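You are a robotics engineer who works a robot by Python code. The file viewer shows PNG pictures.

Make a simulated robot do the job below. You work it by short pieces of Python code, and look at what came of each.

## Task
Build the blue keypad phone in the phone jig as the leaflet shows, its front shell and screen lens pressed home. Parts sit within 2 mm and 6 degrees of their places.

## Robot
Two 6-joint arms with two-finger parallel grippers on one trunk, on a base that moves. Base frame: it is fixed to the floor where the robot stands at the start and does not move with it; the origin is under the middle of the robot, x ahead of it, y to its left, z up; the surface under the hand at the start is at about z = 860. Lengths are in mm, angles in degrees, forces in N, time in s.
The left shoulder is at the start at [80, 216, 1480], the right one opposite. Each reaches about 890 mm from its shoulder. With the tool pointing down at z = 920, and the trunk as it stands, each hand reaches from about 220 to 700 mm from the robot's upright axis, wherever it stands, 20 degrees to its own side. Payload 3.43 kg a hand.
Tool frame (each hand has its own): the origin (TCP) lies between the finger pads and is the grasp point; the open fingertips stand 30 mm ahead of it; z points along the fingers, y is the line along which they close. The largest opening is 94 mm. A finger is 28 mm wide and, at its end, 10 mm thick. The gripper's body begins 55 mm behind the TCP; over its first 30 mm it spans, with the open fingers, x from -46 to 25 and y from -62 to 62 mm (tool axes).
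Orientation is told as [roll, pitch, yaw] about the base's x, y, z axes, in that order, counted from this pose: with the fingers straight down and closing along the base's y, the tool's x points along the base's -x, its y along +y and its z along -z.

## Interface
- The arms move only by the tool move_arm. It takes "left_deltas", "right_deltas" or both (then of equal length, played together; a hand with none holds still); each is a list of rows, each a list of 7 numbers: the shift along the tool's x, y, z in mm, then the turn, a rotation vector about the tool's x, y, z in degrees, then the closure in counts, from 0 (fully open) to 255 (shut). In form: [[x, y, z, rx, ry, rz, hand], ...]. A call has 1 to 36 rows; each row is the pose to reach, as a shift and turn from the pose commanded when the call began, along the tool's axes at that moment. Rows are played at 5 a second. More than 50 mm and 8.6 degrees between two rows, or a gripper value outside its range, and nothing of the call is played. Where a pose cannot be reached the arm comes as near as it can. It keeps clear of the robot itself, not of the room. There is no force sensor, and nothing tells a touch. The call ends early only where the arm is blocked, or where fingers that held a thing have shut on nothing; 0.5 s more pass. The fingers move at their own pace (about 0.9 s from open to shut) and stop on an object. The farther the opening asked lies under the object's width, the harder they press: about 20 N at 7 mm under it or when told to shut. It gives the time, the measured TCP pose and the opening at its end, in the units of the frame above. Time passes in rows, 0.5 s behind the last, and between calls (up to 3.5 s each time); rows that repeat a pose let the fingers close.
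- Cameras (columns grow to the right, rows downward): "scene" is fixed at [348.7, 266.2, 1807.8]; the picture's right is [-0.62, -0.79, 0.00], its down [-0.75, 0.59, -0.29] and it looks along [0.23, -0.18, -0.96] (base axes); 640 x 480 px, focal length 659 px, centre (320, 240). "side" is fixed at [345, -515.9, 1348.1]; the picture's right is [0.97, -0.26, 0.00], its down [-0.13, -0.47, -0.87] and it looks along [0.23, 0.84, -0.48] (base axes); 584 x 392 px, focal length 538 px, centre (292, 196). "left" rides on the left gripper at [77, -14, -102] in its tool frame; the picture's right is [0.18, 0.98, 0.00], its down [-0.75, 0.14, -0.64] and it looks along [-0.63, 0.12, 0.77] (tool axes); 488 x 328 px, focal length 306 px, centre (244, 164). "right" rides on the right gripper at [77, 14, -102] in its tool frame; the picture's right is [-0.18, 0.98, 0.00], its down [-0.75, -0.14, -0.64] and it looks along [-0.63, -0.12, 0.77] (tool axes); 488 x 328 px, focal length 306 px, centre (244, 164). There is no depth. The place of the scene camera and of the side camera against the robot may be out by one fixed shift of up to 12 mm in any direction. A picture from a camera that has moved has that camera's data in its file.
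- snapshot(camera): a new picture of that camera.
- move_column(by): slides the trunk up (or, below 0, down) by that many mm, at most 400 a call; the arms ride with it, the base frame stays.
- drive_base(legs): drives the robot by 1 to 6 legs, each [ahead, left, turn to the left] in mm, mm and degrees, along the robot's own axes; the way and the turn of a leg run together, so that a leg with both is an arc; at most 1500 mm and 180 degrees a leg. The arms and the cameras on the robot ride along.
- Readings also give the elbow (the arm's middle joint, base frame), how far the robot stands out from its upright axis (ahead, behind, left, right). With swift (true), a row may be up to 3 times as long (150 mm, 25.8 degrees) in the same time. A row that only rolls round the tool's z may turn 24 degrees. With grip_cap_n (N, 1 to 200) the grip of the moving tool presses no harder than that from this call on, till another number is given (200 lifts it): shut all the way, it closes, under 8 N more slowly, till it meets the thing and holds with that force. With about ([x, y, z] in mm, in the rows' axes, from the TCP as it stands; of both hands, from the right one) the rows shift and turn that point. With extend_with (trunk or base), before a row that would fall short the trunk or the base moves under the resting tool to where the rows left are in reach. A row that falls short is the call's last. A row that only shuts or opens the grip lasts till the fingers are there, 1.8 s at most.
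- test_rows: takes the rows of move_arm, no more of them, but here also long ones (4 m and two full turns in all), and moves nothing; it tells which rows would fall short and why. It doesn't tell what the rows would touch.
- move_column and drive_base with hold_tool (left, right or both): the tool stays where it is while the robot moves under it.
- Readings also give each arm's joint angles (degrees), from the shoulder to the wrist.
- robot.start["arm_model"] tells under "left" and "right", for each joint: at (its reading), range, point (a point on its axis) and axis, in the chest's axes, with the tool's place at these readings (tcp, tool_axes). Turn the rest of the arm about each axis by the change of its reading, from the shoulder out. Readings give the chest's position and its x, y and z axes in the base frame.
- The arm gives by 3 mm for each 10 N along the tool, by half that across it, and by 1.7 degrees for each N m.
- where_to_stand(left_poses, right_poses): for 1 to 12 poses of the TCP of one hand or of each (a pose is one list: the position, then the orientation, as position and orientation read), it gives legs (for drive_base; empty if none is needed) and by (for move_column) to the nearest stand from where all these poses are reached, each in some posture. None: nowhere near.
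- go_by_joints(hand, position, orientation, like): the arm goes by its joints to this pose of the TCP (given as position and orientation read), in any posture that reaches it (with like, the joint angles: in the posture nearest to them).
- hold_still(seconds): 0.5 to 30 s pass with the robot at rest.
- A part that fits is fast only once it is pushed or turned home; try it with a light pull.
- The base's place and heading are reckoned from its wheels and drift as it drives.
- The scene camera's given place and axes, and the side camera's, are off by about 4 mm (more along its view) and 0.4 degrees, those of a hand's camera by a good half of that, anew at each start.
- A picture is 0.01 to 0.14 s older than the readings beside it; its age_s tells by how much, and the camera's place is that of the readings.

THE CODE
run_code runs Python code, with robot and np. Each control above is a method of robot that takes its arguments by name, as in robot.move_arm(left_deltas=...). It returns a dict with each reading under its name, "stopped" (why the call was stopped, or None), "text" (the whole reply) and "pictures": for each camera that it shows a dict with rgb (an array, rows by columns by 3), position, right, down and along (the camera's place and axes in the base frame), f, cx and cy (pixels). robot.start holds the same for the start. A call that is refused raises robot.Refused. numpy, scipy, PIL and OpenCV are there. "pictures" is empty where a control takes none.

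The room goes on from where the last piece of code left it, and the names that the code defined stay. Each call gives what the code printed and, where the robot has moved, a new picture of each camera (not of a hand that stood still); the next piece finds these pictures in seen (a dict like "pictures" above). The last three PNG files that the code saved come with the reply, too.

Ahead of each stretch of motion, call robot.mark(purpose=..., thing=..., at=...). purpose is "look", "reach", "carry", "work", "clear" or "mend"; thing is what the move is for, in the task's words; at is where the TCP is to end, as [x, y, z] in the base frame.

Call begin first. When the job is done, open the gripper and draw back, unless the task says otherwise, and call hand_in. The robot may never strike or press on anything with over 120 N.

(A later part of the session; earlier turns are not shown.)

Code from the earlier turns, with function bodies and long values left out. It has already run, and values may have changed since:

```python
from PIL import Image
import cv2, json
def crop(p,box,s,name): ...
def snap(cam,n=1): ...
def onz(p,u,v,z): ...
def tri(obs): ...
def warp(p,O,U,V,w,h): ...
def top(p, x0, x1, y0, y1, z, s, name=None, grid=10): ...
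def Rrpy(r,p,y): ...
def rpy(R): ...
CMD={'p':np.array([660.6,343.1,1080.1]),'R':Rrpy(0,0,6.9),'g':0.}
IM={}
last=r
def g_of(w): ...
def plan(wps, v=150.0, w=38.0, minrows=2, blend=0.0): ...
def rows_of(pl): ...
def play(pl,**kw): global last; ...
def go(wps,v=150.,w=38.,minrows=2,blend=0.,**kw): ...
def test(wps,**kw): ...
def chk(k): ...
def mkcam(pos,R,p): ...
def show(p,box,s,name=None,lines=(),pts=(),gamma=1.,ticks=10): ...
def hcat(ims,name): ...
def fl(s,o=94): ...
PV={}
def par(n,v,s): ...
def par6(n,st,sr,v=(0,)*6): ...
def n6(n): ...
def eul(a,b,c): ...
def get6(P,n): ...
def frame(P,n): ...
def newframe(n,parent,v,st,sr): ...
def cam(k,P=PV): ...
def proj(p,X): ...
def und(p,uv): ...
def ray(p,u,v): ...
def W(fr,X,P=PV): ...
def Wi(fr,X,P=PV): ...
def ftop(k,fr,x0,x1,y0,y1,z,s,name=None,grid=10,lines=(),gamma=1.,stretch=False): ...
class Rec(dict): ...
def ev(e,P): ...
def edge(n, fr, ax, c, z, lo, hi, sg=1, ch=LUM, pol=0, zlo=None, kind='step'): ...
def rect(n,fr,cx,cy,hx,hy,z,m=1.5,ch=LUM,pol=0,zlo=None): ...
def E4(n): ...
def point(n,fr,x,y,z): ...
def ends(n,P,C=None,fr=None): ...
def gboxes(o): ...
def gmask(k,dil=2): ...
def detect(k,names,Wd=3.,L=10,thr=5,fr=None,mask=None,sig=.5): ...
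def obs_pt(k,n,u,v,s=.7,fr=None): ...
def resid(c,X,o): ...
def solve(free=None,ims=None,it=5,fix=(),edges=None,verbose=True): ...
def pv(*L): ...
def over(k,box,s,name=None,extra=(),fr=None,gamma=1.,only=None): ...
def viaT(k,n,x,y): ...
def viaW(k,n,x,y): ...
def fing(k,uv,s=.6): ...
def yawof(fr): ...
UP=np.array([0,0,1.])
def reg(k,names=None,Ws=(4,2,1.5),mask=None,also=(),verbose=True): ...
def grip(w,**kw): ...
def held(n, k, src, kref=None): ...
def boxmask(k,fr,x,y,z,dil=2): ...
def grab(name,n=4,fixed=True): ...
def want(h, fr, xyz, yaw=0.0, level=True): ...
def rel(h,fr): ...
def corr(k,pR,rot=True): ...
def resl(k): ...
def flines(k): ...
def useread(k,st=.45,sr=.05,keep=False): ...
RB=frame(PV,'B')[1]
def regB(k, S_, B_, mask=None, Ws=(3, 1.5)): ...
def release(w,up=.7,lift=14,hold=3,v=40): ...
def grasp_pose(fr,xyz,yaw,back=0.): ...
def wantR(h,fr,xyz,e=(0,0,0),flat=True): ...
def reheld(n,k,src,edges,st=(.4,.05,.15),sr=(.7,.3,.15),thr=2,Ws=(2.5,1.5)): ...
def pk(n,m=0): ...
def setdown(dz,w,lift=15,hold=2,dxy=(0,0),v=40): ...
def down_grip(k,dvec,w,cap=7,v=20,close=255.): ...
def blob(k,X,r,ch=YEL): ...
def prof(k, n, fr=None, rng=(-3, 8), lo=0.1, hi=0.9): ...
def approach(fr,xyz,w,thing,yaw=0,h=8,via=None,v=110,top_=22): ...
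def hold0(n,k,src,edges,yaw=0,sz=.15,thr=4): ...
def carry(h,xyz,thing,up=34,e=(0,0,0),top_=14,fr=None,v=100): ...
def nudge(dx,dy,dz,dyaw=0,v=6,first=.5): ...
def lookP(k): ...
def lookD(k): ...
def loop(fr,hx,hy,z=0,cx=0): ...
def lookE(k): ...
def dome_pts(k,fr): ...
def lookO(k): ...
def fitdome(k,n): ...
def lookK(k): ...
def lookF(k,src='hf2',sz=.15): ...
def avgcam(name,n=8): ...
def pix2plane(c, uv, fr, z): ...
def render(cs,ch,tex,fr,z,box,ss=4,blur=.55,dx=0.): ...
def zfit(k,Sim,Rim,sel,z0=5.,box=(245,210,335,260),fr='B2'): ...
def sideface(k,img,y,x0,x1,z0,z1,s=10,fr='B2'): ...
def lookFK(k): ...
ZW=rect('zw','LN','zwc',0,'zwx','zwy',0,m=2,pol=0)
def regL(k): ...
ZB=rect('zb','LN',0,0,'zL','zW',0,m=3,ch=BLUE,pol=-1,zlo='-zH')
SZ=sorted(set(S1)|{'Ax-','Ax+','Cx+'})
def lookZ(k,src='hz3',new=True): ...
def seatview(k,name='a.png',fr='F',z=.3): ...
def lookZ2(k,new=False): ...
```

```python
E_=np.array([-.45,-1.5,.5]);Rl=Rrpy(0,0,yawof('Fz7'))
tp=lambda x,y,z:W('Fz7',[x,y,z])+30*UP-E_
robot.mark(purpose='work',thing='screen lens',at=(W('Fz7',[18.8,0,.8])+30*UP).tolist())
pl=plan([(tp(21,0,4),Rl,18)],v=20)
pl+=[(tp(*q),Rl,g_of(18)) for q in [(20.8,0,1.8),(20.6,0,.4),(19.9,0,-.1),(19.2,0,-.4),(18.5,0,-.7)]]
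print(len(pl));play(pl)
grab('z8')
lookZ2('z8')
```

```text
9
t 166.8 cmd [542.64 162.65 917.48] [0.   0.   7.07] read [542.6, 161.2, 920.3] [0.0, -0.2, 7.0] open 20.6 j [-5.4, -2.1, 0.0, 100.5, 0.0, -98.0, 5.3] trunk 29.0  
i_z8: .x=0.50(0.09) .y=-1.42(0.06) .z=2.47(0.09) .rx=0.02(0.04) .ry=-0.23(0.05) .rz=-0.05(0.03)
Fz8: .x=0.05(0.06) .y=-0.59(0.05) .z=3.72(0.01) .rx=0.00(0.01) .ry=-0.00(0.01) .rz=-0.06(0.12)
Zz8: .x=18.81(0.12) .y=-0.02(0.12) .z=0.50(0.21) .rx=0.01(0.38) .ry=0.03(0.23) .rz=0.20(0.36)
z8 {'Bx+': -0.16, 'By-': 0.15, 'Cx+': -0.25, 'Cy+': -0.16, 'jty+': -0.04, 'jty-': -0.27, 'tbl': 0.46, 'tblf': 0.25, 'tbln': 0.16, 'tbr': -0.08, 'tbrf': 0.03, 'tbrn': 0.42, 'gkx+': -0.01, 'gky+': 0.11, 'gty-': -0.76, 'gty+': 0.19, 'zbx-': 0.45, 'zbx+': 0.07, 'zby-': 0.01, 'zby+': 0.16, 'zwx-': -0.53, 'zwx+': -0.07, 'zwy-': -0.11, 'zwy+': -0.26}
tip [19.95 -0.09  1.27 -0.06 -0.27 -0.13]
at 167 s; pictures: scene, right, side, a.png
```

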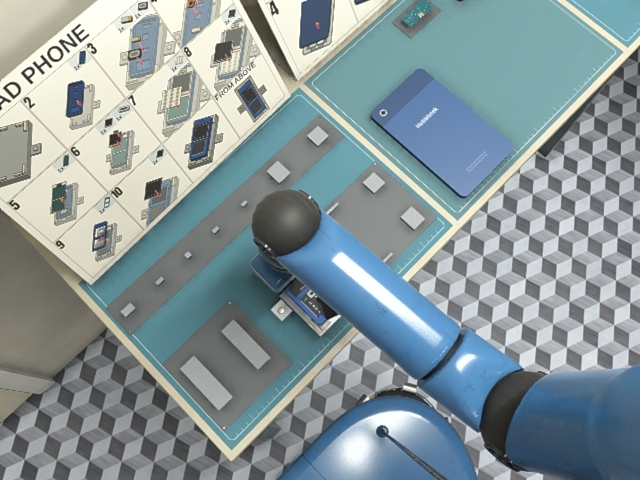

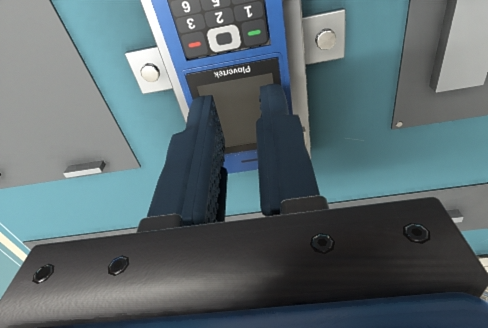

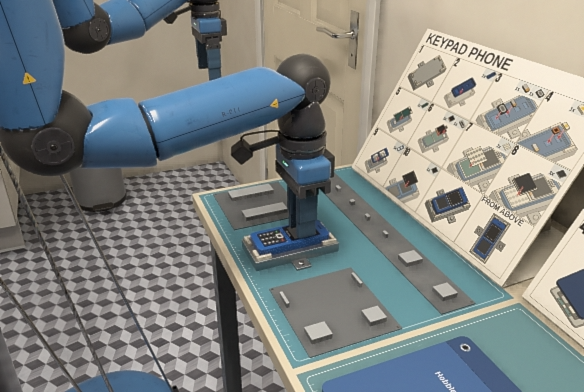

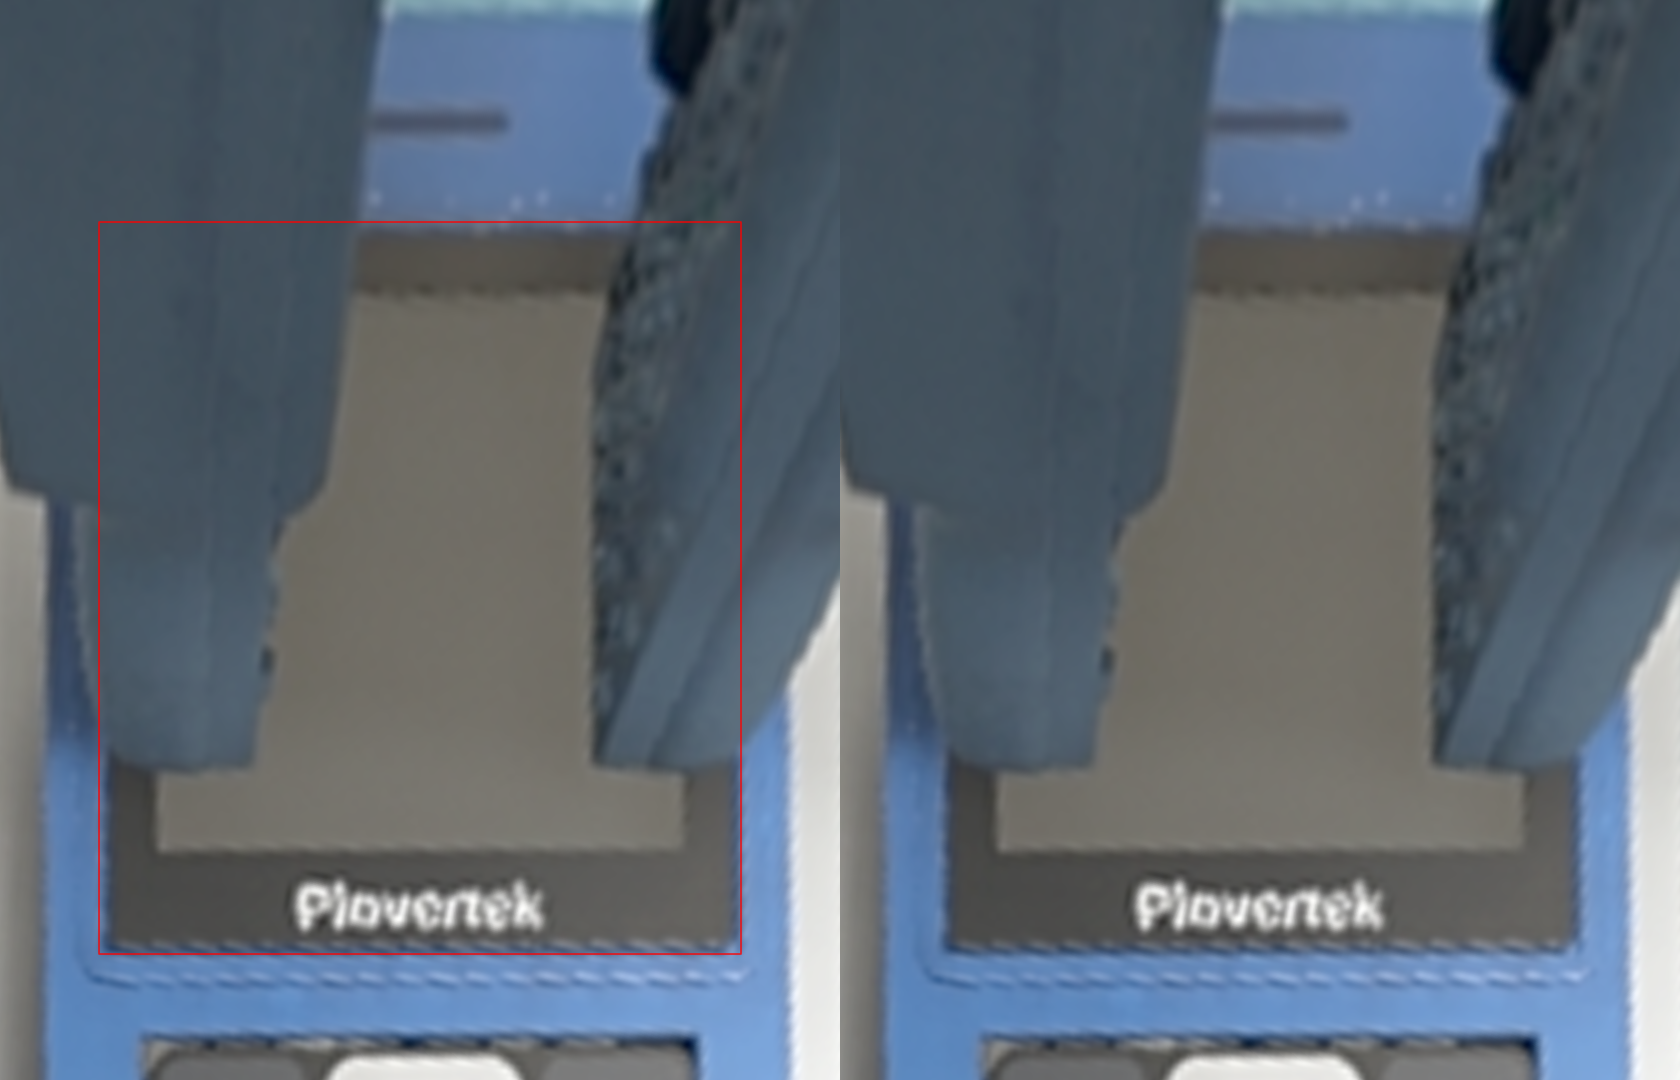

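```python
p0=CMD['p'].copy()
pl=plan([(p0+RB@[.8,0,-6.5],None,None)],v=10);pl+=[pl[-1]]*2
play(pl)
grab('z9')
robot.mark(purpose='clear',thing='screen lens',at=(p0+9*UP).tolist())
go([(p0+RB@[.9,0,3.5],None,None),(p0+RB@[.9,0,9],None,48)],v=18)
grab('z10');lookZ2('z10')
Image.fromarray(np.hstack([show(cam(k),(170,40,300,180),6,gamma=.7) for k in ['z8','z9']])).save('b.png')
```

```text
t 168.5 cmd [543.43 162.75 910.98] [0.   0.   7.07] read [542.3, 161.3, 920.0] [-0.1, -0.5, 6.9] open 18.3 j [-5.4, -1.9, 0.0, 100.0, -0.1, -97.9, 5.3] trunk 29.0  
t 170.2 cmd [543.54 162.76 926.48] [0.   0.   7.07] read [544.0, 159.6, 927.5] [-0.1, -0.1, 7.0] open 48.7 j [-5.3, -1.8, 0.0, 101.4, -0.1, -99.6, 5.3] trunk 29.0  
i_z10: .x=-0.22(0.10) .y=-2.06(0.06) .z=0.39(0.09) .rx=-0.09(0.04) .ry=-0.11(0.05) .rz=-0.06(0.03)
Fz10: .x=-0.16(0.06) .y=-0.47(0.05) .z=3.72(0.01) .rx=0.00(0.01) .ry=-0.00(0.01) .rz=-0.06(0.12)
Zz10: .x=18.74(0.11) .y=-0.03(0.05) .z=0.74(0.20) .rx=-0.05(0.33) .ry=-0.11(0.23) .rz=0.20(0.18)
z10 {'Bx+': 0.02, 'By-': -0.04, 'Cx+': -0.07, 'Cy+': 0.03, 'jty+': -0.1, 'jty-': -0.23, 'tbl': 0.26, 'tblf': 0.16, 'tbln': -0.06, 'tbr': 0.09, 'tbrf': -0.03, 'tbrn': 0.1, 'gkx+': 0.07, 'gky+': 0.1, 'gtx+': -0.52, 'gty-': -0.58, 'gty+': 0.24, 'zbx-': 0.41, 'zbx+': 0.13, 'zby-': -0.03, 'zby+': 0.16, 'zwx-': -0.51, 'zwx+': -0.11, 'zwy-': 0.12, 'zwy+': -0.28}
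tip [20.19 -0.79  8.19 -0.16 -0.13 -0.14]
at 170 s; pictures: scene, right, side, a.png, b.png
```

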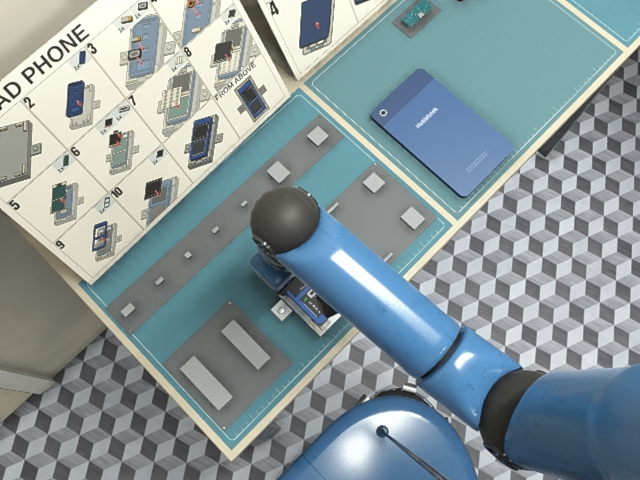

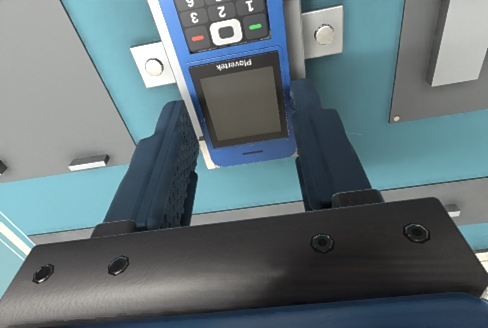

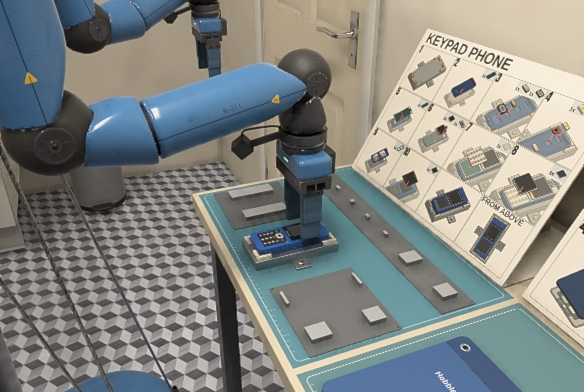

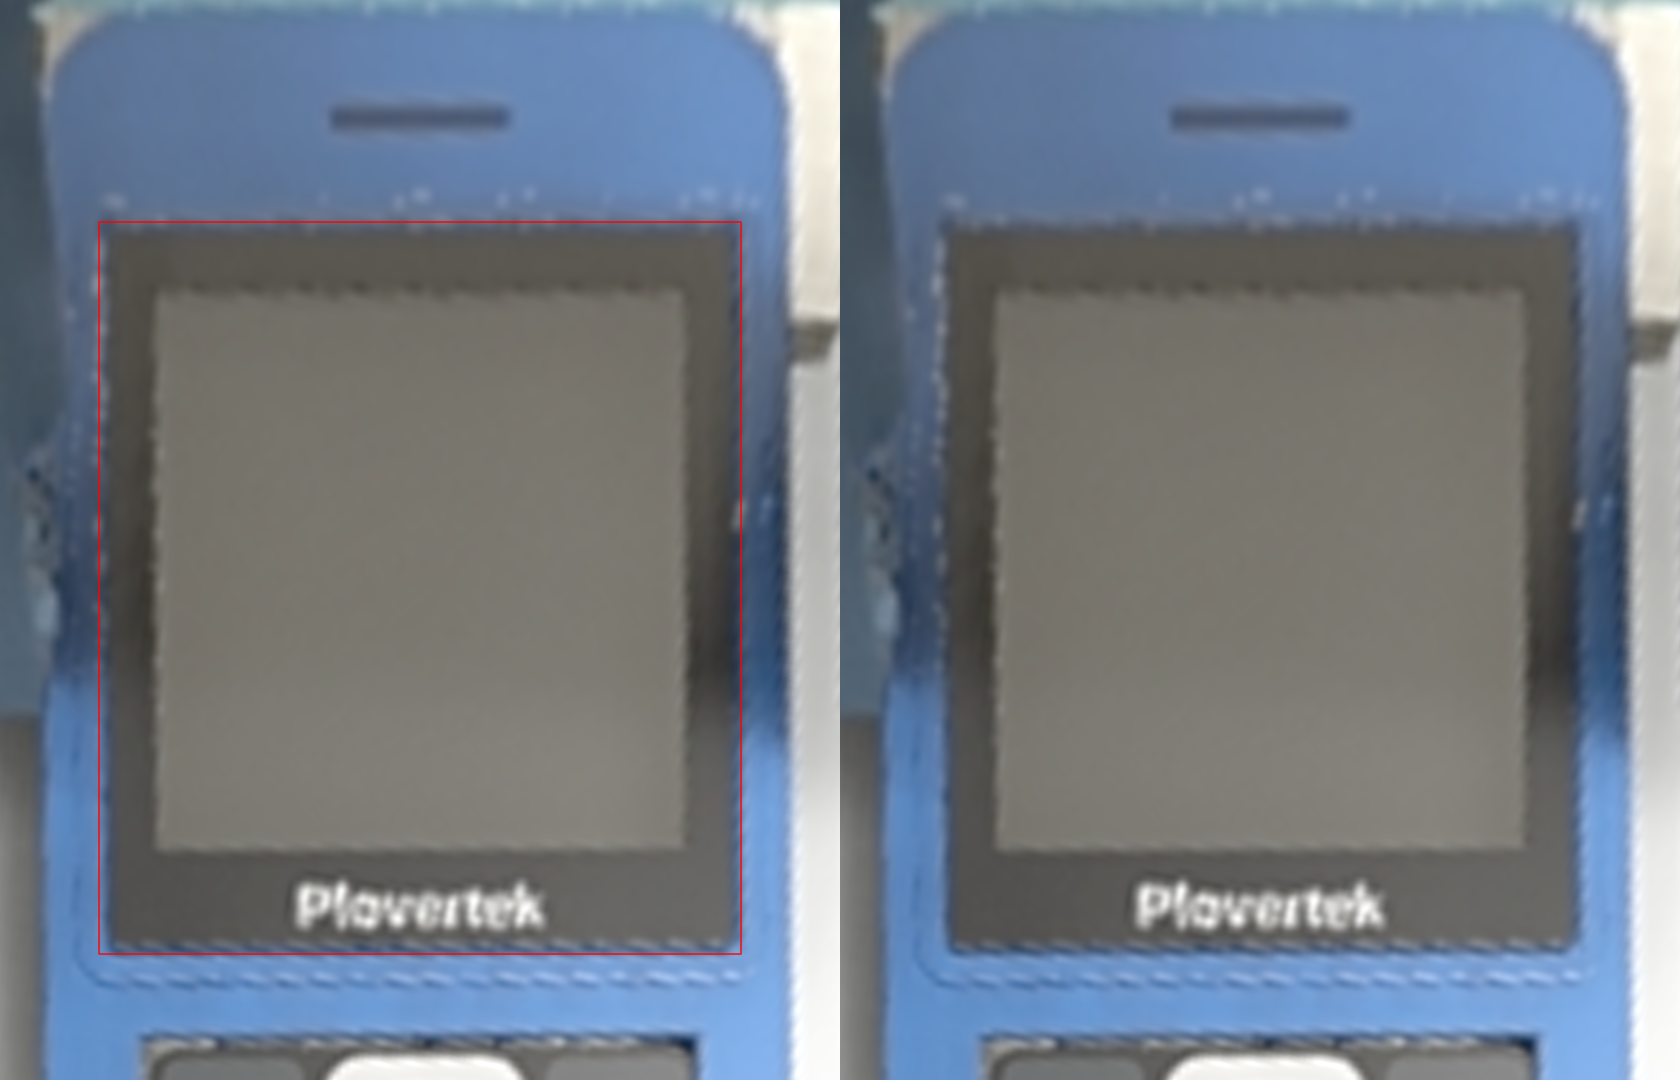

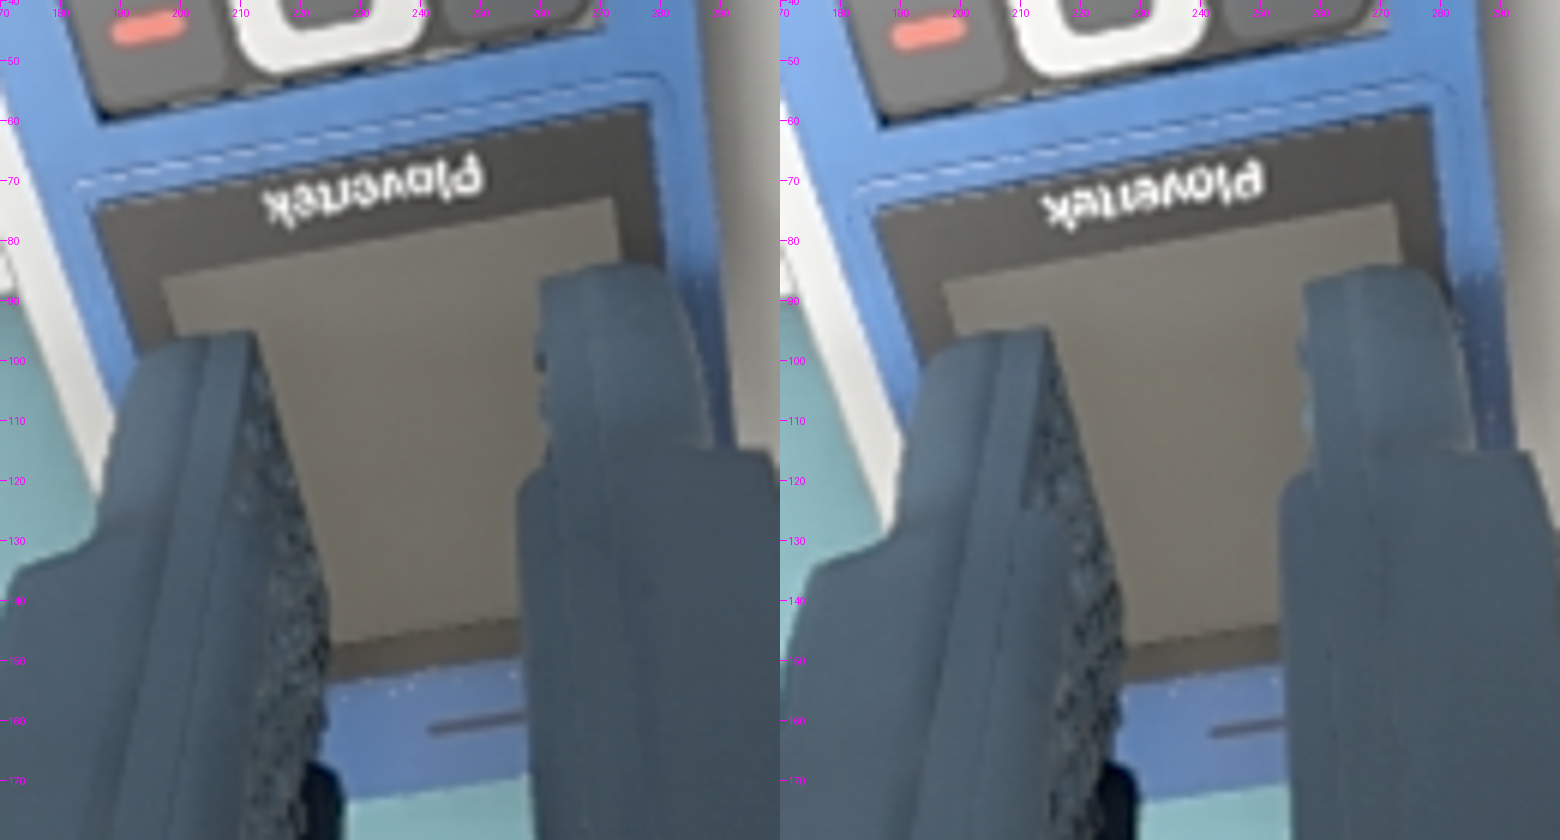

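```python
tp=lambda x,y,z:W('Fz10',[x,y,z])+30*UP-E_
robot.mark(purpose='work',thing='screen lens',at=(W('Fz10',[19,-1,.8])+30*UP).tolist())
pl=[(tp(*q),Rl,g_of(14)) for q in [(19.8,0,7.6),(19.6,.2,6.6),(19.4,.5,5.4),(19.2,.7,4.2),(19,.8,3),(19,.8,1.8),(19,.8,.5),(19,.5,0),(19,-.3,-.1),(19,-1.1,-.1),(19,-1.8,-.1)]]
play(pl,grip_cap_n=20)
grab('z11');lookZ2('z11')
def shift(k1,k2,x0,x1,y0,y1,z,ax=None):
    a=ftop(k1,'Fz10',x0,x1,y0,y1,z,10,grid=0).astype(np.float32);best=None
    def f(d):
        b=ftop(k2,'Fz10',x0+d[0],x1+d[0],y0+d[1],y1+d[1],z,10,grid=0).astype(np.float32)
        h,w=min(a.shape[0],b.shape[0]),min(a.shape[1],b.shape[1]);h=a.shape[0]-2;w=a.shape[1]-2
        A=cv2.GaussianBlur(a[:h,:w],(0,0),4);B=cv2.GaussianBlur(b[:h,:w],(0,0),4)
        A=A-A.mean((0,1));B=B-B.mean((0,1));return (A/A.std()-B/B.std()).ravel()
    d=np.zeros(2)
    for i in range(8):
        J=np.stack([(f(d+e)-f(d-e))/.2 for e in np.eye(2)*.1],1);d=d-np.linalg.solve(J.T@J+np.eye(2)*5,J.T@f(d))
    return d.round(2)
for nm,a in [('lens text',(-4.4,-.3,-10,10,.8)),('nav key',(-23,-12,-9,9,1.3)),('slot',(48.5,53,-8,0,0)),('shell +y',(-12,0,23.8,27,0)),('shell -y',(-12,0,-27,-23.8,0)),('lens +y',(-4,1,19,22.5,.8)),('lens -y',(-4,1,-22.5,-19,.8))]:
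    print(nm,shift('z10','z11',*a))
```

```text
t 173.3 cmd [542.76 161.01 918.08] [0.   0.   7.07] read [542.1, 160.6, 921.4] [0.1, 0.0, 7.0] open 14.3 j [-5.2, -2.0, 0.0, 100.3, 0.1, -98.3, 5.2] trunk 29.0  
i_z11: .x=-0.39(0.09) .y=0.16(0.06) .z=1.86(0.08) .rx=0.10(0.04) .ry=-0.00(0.05) .rz=-0.05(0.03)
Fz11: .x=0.21(0.06) .y=-0.73(0.05) .z=3.72(0.01) .rx=0.00(0.01) .ry=-0.00(0.01) .rz=-0.12(0.12)
Zz11: .x=18.87(0.13) .y=-0.09(0.11) .z=0.45(0.22) .rx=0.07(0.39) .ry=-0.03(0.27) .rz=0.11(0.35)
z11 {'Bx+': -0.05, 'By-': 0.07, 'Cx+': -0.21, 'Cy+': -0.08, 'jty+': -0.03, 'jty-': -0.26, 'tbl': 0.4, 'tblf': 0.23, 'tbln': 0.05, 'tbr': 0.01, 'tbrf': 0.07, 'tbrn': 0.22, 'gkx+': 0.01, 'gky+': 0.09, 'gty-': -0.65, 'gty+': 0.27, 'zbx-': 0.42, 'zbx+': 0.04, 'zby-': -0.11, 'zby+': 0.07, 'zwx-': -0.52, 'zwx+': -0.01}
tip [18.9   0.17  1.26  0.04 -0.05 -0.07]
lens text [ 0.37 -0.26]
nav key [ 0.38 -0.22]
slot [ 0.16 -1.89]
shell +y [ 1.51 -0.39]
shell -y [ 0.39 -0.19]
lens +y [ 1.33 -0.27]
lens -y [ 0.31 -0.14]
at 173 s; pictures: scene, right, side, a.png
```

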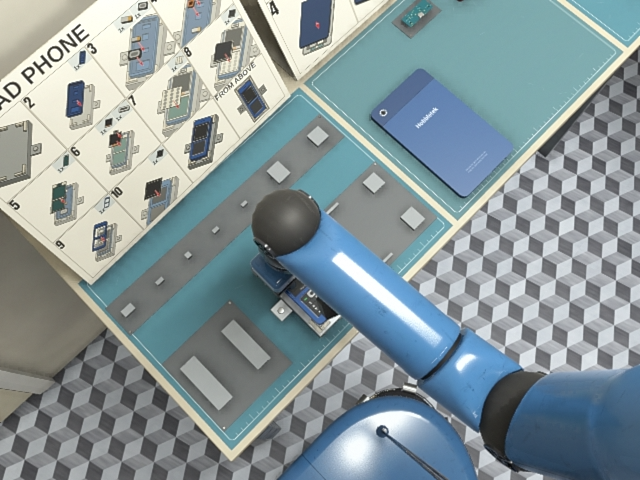

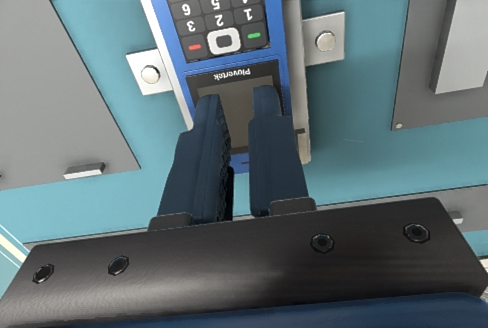

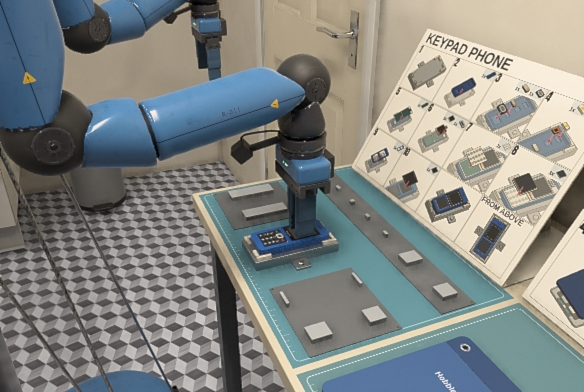

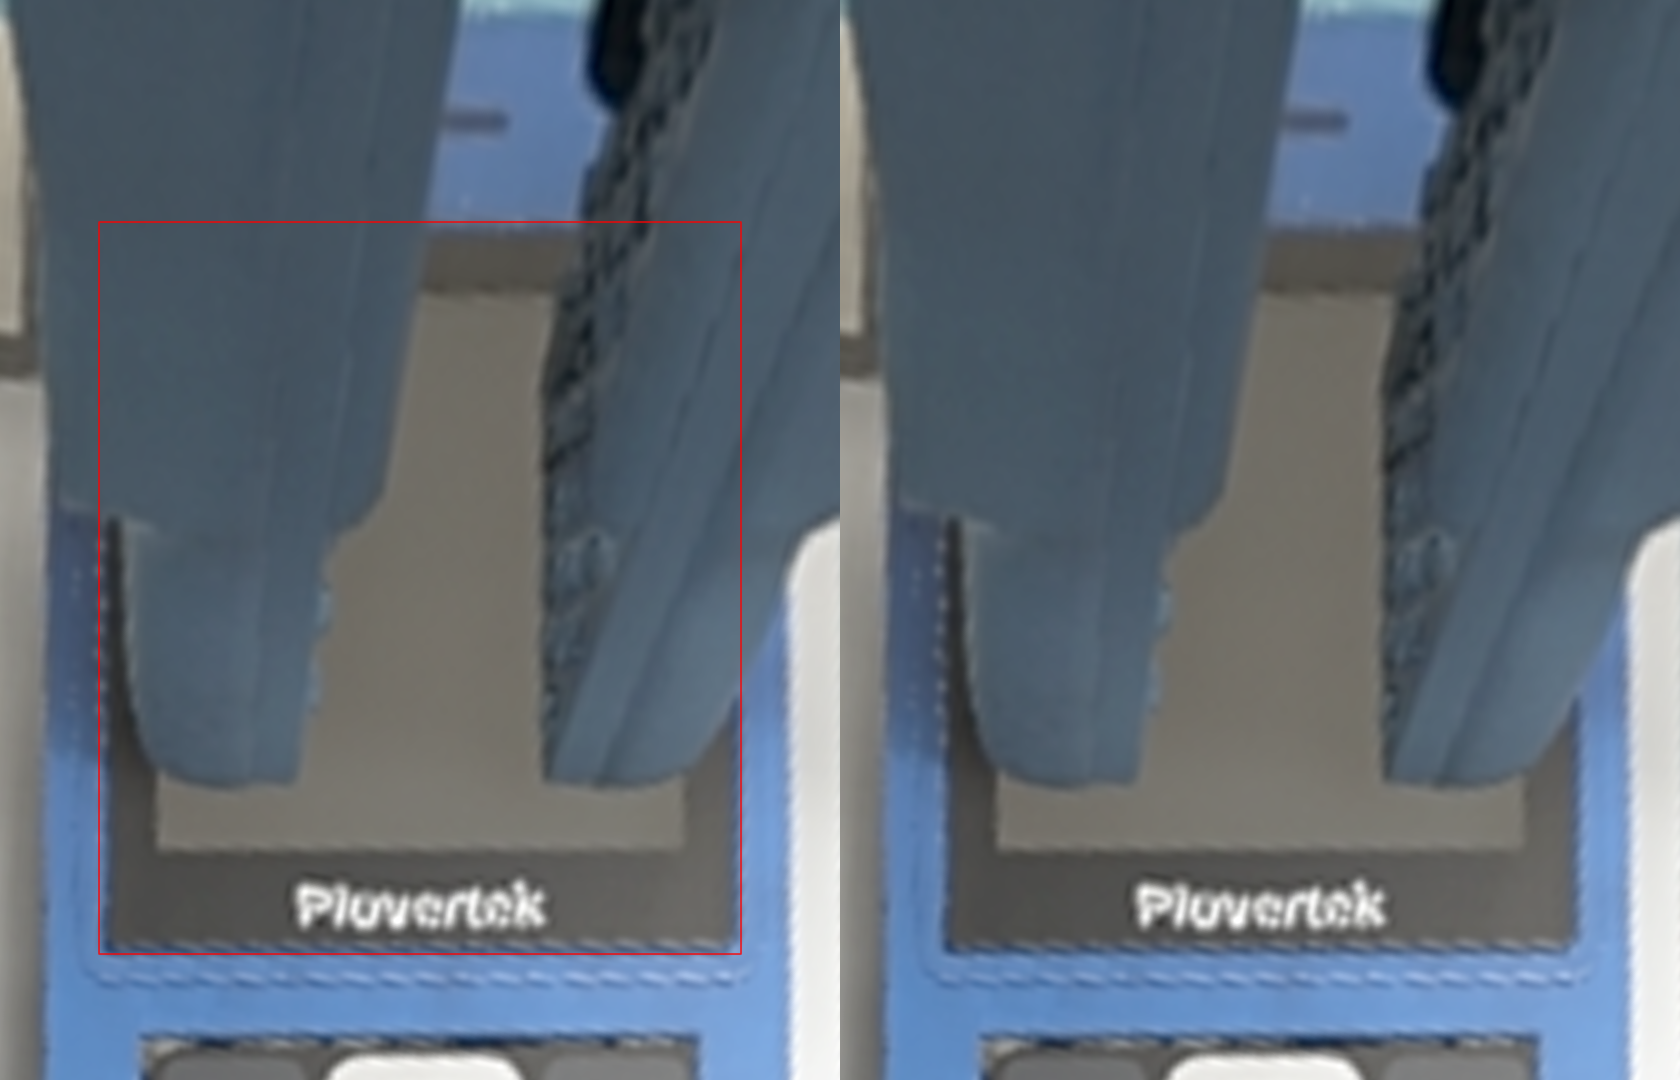

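```python
pe=tp(-10,-70,110)
robot.mark(purpose='clear',thing='phone',at=pe.tolist())
pl=[(tp(19,-.2,1.0),Rl,g_of(14)),(tp(19,0,5),Rl,g_of(14))]
sv=dict(CMD);CMD['p']=pl[-1][0]
pl+=plan([(tp(19,0,30),Rl,40),(pe,Rl,94)],v=130,blend=12);CMD.update(sv)
pl=[(p,R,float(np.clip(g,0,255))) for p,R,g in pl]
play(pl)
grab('end')
c=cam('end_side');a=show(c,(235,205,345,275),9,gamma=.8)
c=cam('end_scene');b=show(c,(245,230,365,345),8,gamma=.9)
Image.fromarray(a).save('a.png');Image.fromarray(b).save('b.png')
Image.fromarray(np.hstack([IM['d0_scene']['rgb'],IM['end_scene']['rgb']]).astype(np.uint8)).save('c.png')
```

```text
t 175.6 cmd [ 522.55   89.63 1028.13] [0.   0.   7.07] read [524.8, 100.4, 1013.3] [0.2, -0.1, 7.0] open 91.7 j [4.7, -3.2, 0.0, 118.7, 0.2, -115.4, -4.7] trunk 29.0
at 176 s; pictures: scene, right, side, a.png, b.png, c.png
```

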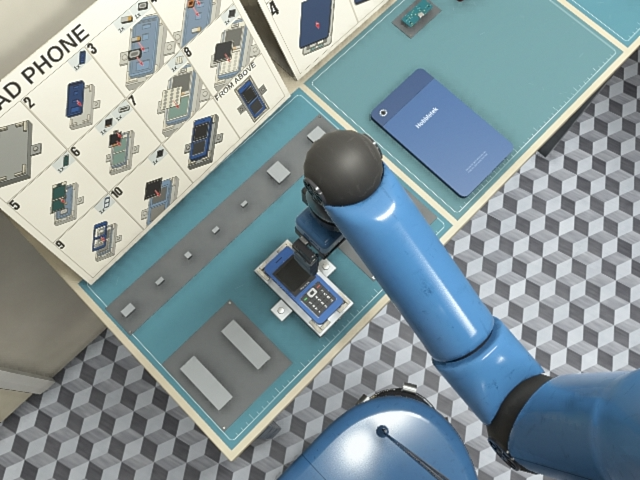

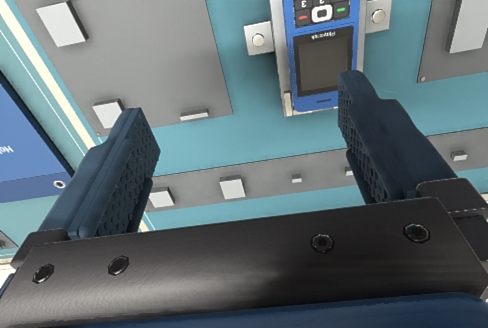

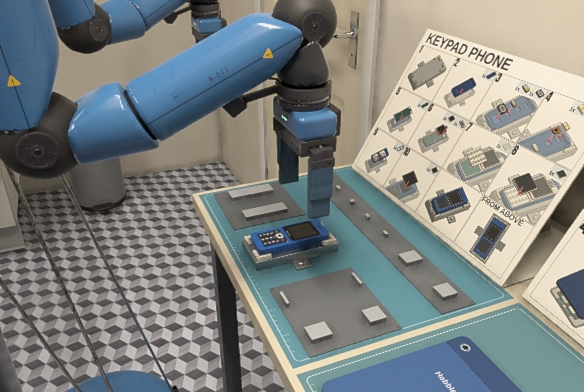

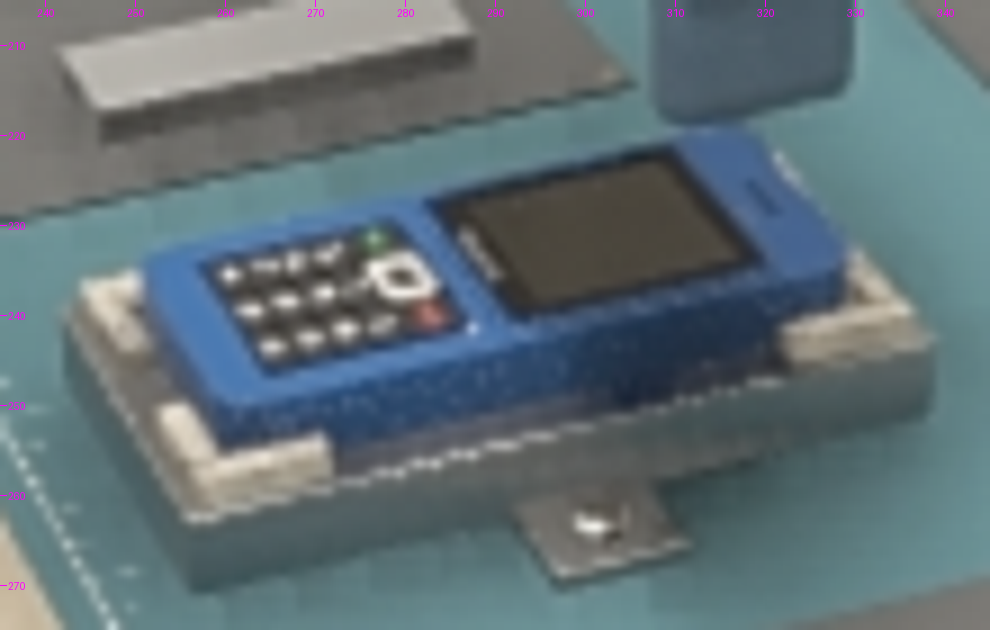

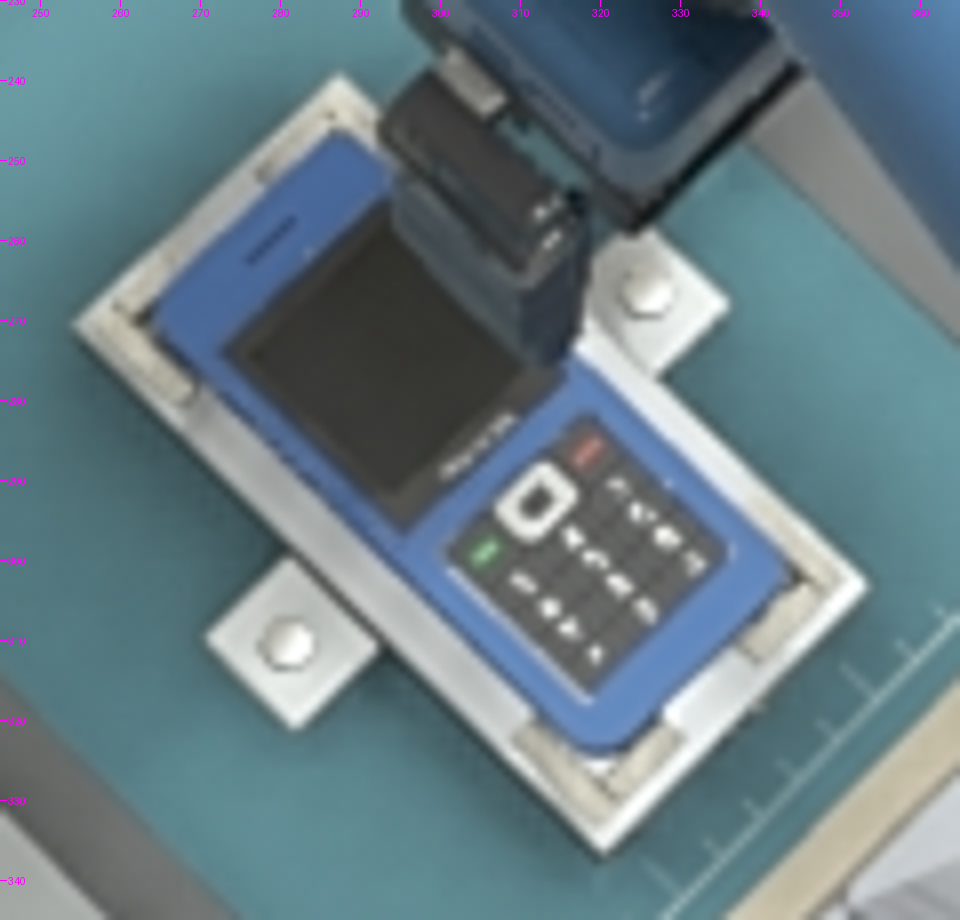

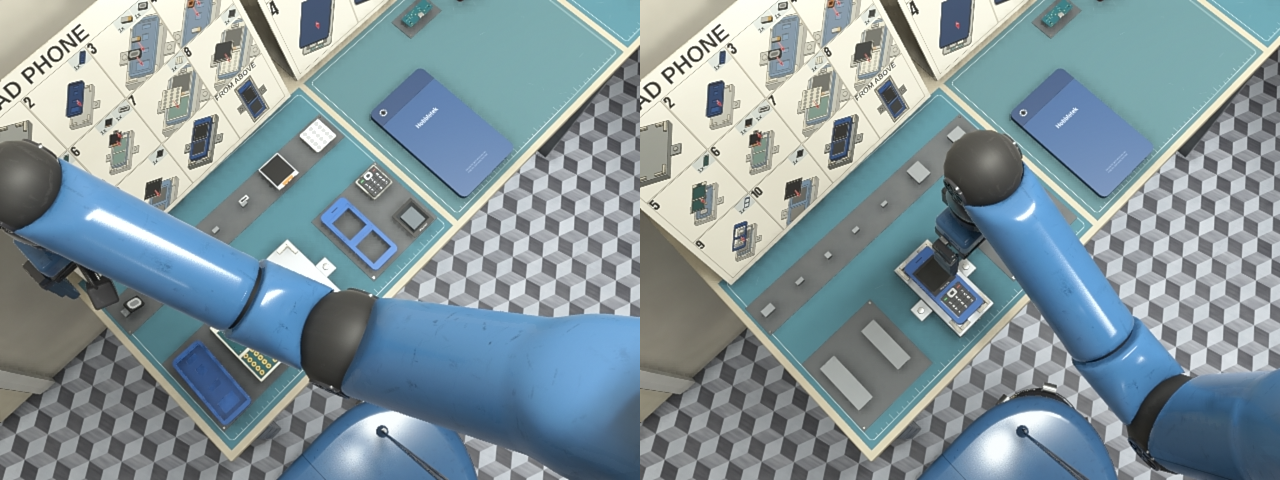

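```python
print(last['text'])
print('phone in jig',rel('Fz11','J'))
a,xs,zs=sideface('end_side',IM['end_side']['rgb'],-25.7,-62,62,-12,14)
for lo,hi in[(-48,-18),(25,48)]:
    p=a[:,(xs>lo)&(xs<hi)].mean(1)
    print(lo,' '.join(f'{z:.1f}:{int(q[0])},{int(q[2])}' for z,q in list(zip(zs,p))[75:170:5]))
show(cam('end'),(250,0,400,130),7,'a.png',gamma=.8)
```

```text
t: 175.6
left_position: [487.8, 770.4, 998.9]
left_orientation: [0.0, 0.0, 6.8]
left_opening: 94.2
left_joint angles: [30.4, 11.5, 0.0, 98.4, 0.0, -109.9, -30.4]
left_elbow: [242.4, 581.8, 1130.2]
right_position: [524.8, 100.4, 1013.3]
right_orientation: [0.2, -0.1, 7.0]
right_opening: 91.7
right_joint angles: [4.7, -3.2, 0.0, 118.7, 0.2, -115.4, -4.7]
right_elbow: [222.8, 89.0, 1114.9]
right hand out of reach, approached as far as the arm can: row 9 (row 9: joint 5 at its end (1 is at the shoulder); short by 16.0 mm and 0.0 degrees)
right joints allow a turn about the tool's z of: [170.0, -160.0]
trunk travel left (down, up): [-811.0, 29.0]
robot x, y, heading: [100.3, 290.4, 6.9]
stands out: [494.0, 405.0, 490.0, 359.0]
chest position: [102.0, 292.2, 1479.4]
chest axes: [[0.9928, 0.1198, -0.0002], [-0.1198, 0.9928, 0.0], [0.0002, 0.0, 1.0]]
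phone in jig [ 0.23 -0.51 13.33  0.01  0.03 -0.21]
-48 6.5:69,164 6.0:68,164 5.5:66,160 5.0:62,154 4.5:56,144 4.0:48,132 3.5:40,120 3.0:33,109 2.5:30,102 2.0:29,98 1.5:31,97 1.0:34,97 0.5:36,97 0.0:37,97 -0.5:37,95 -1.0:36,92 -1.5:34,89 -2.0:33,86 -2.5:32,84
25 6.5:49,98 6.0:49,100 5.5:49,99 5.0:47,97 4.5:43,93 4.0:39,86 3.5:34,79 3.0:29,73 2.5:26,68 2.0:25,65 1.5:25,63 1.0:25,62 0.5:26,62 0.0:26,61 -0.5:26,60 -1.0:26,59 -1.5:26,58 -2.0:25,56 -2.5:25,54
at 176 s; pictures: a.png
```

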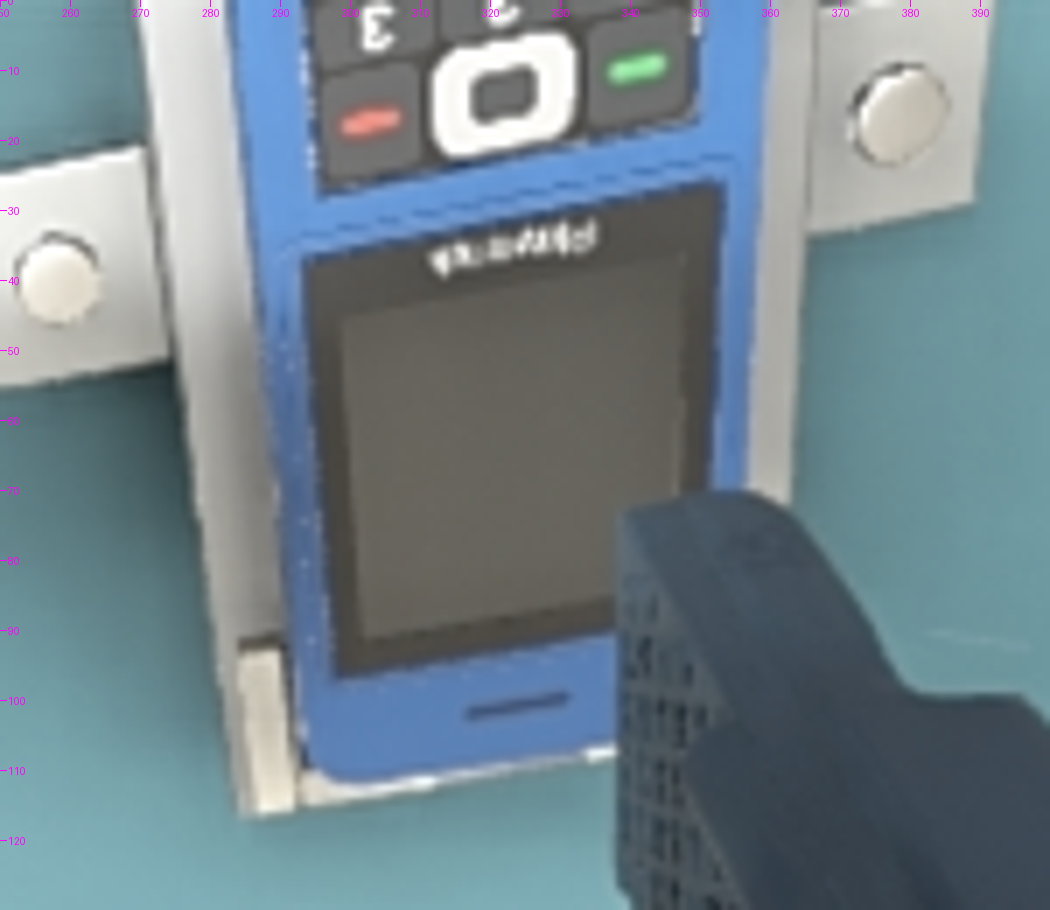

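Request:
hand_in()

```text
Handed in.
```

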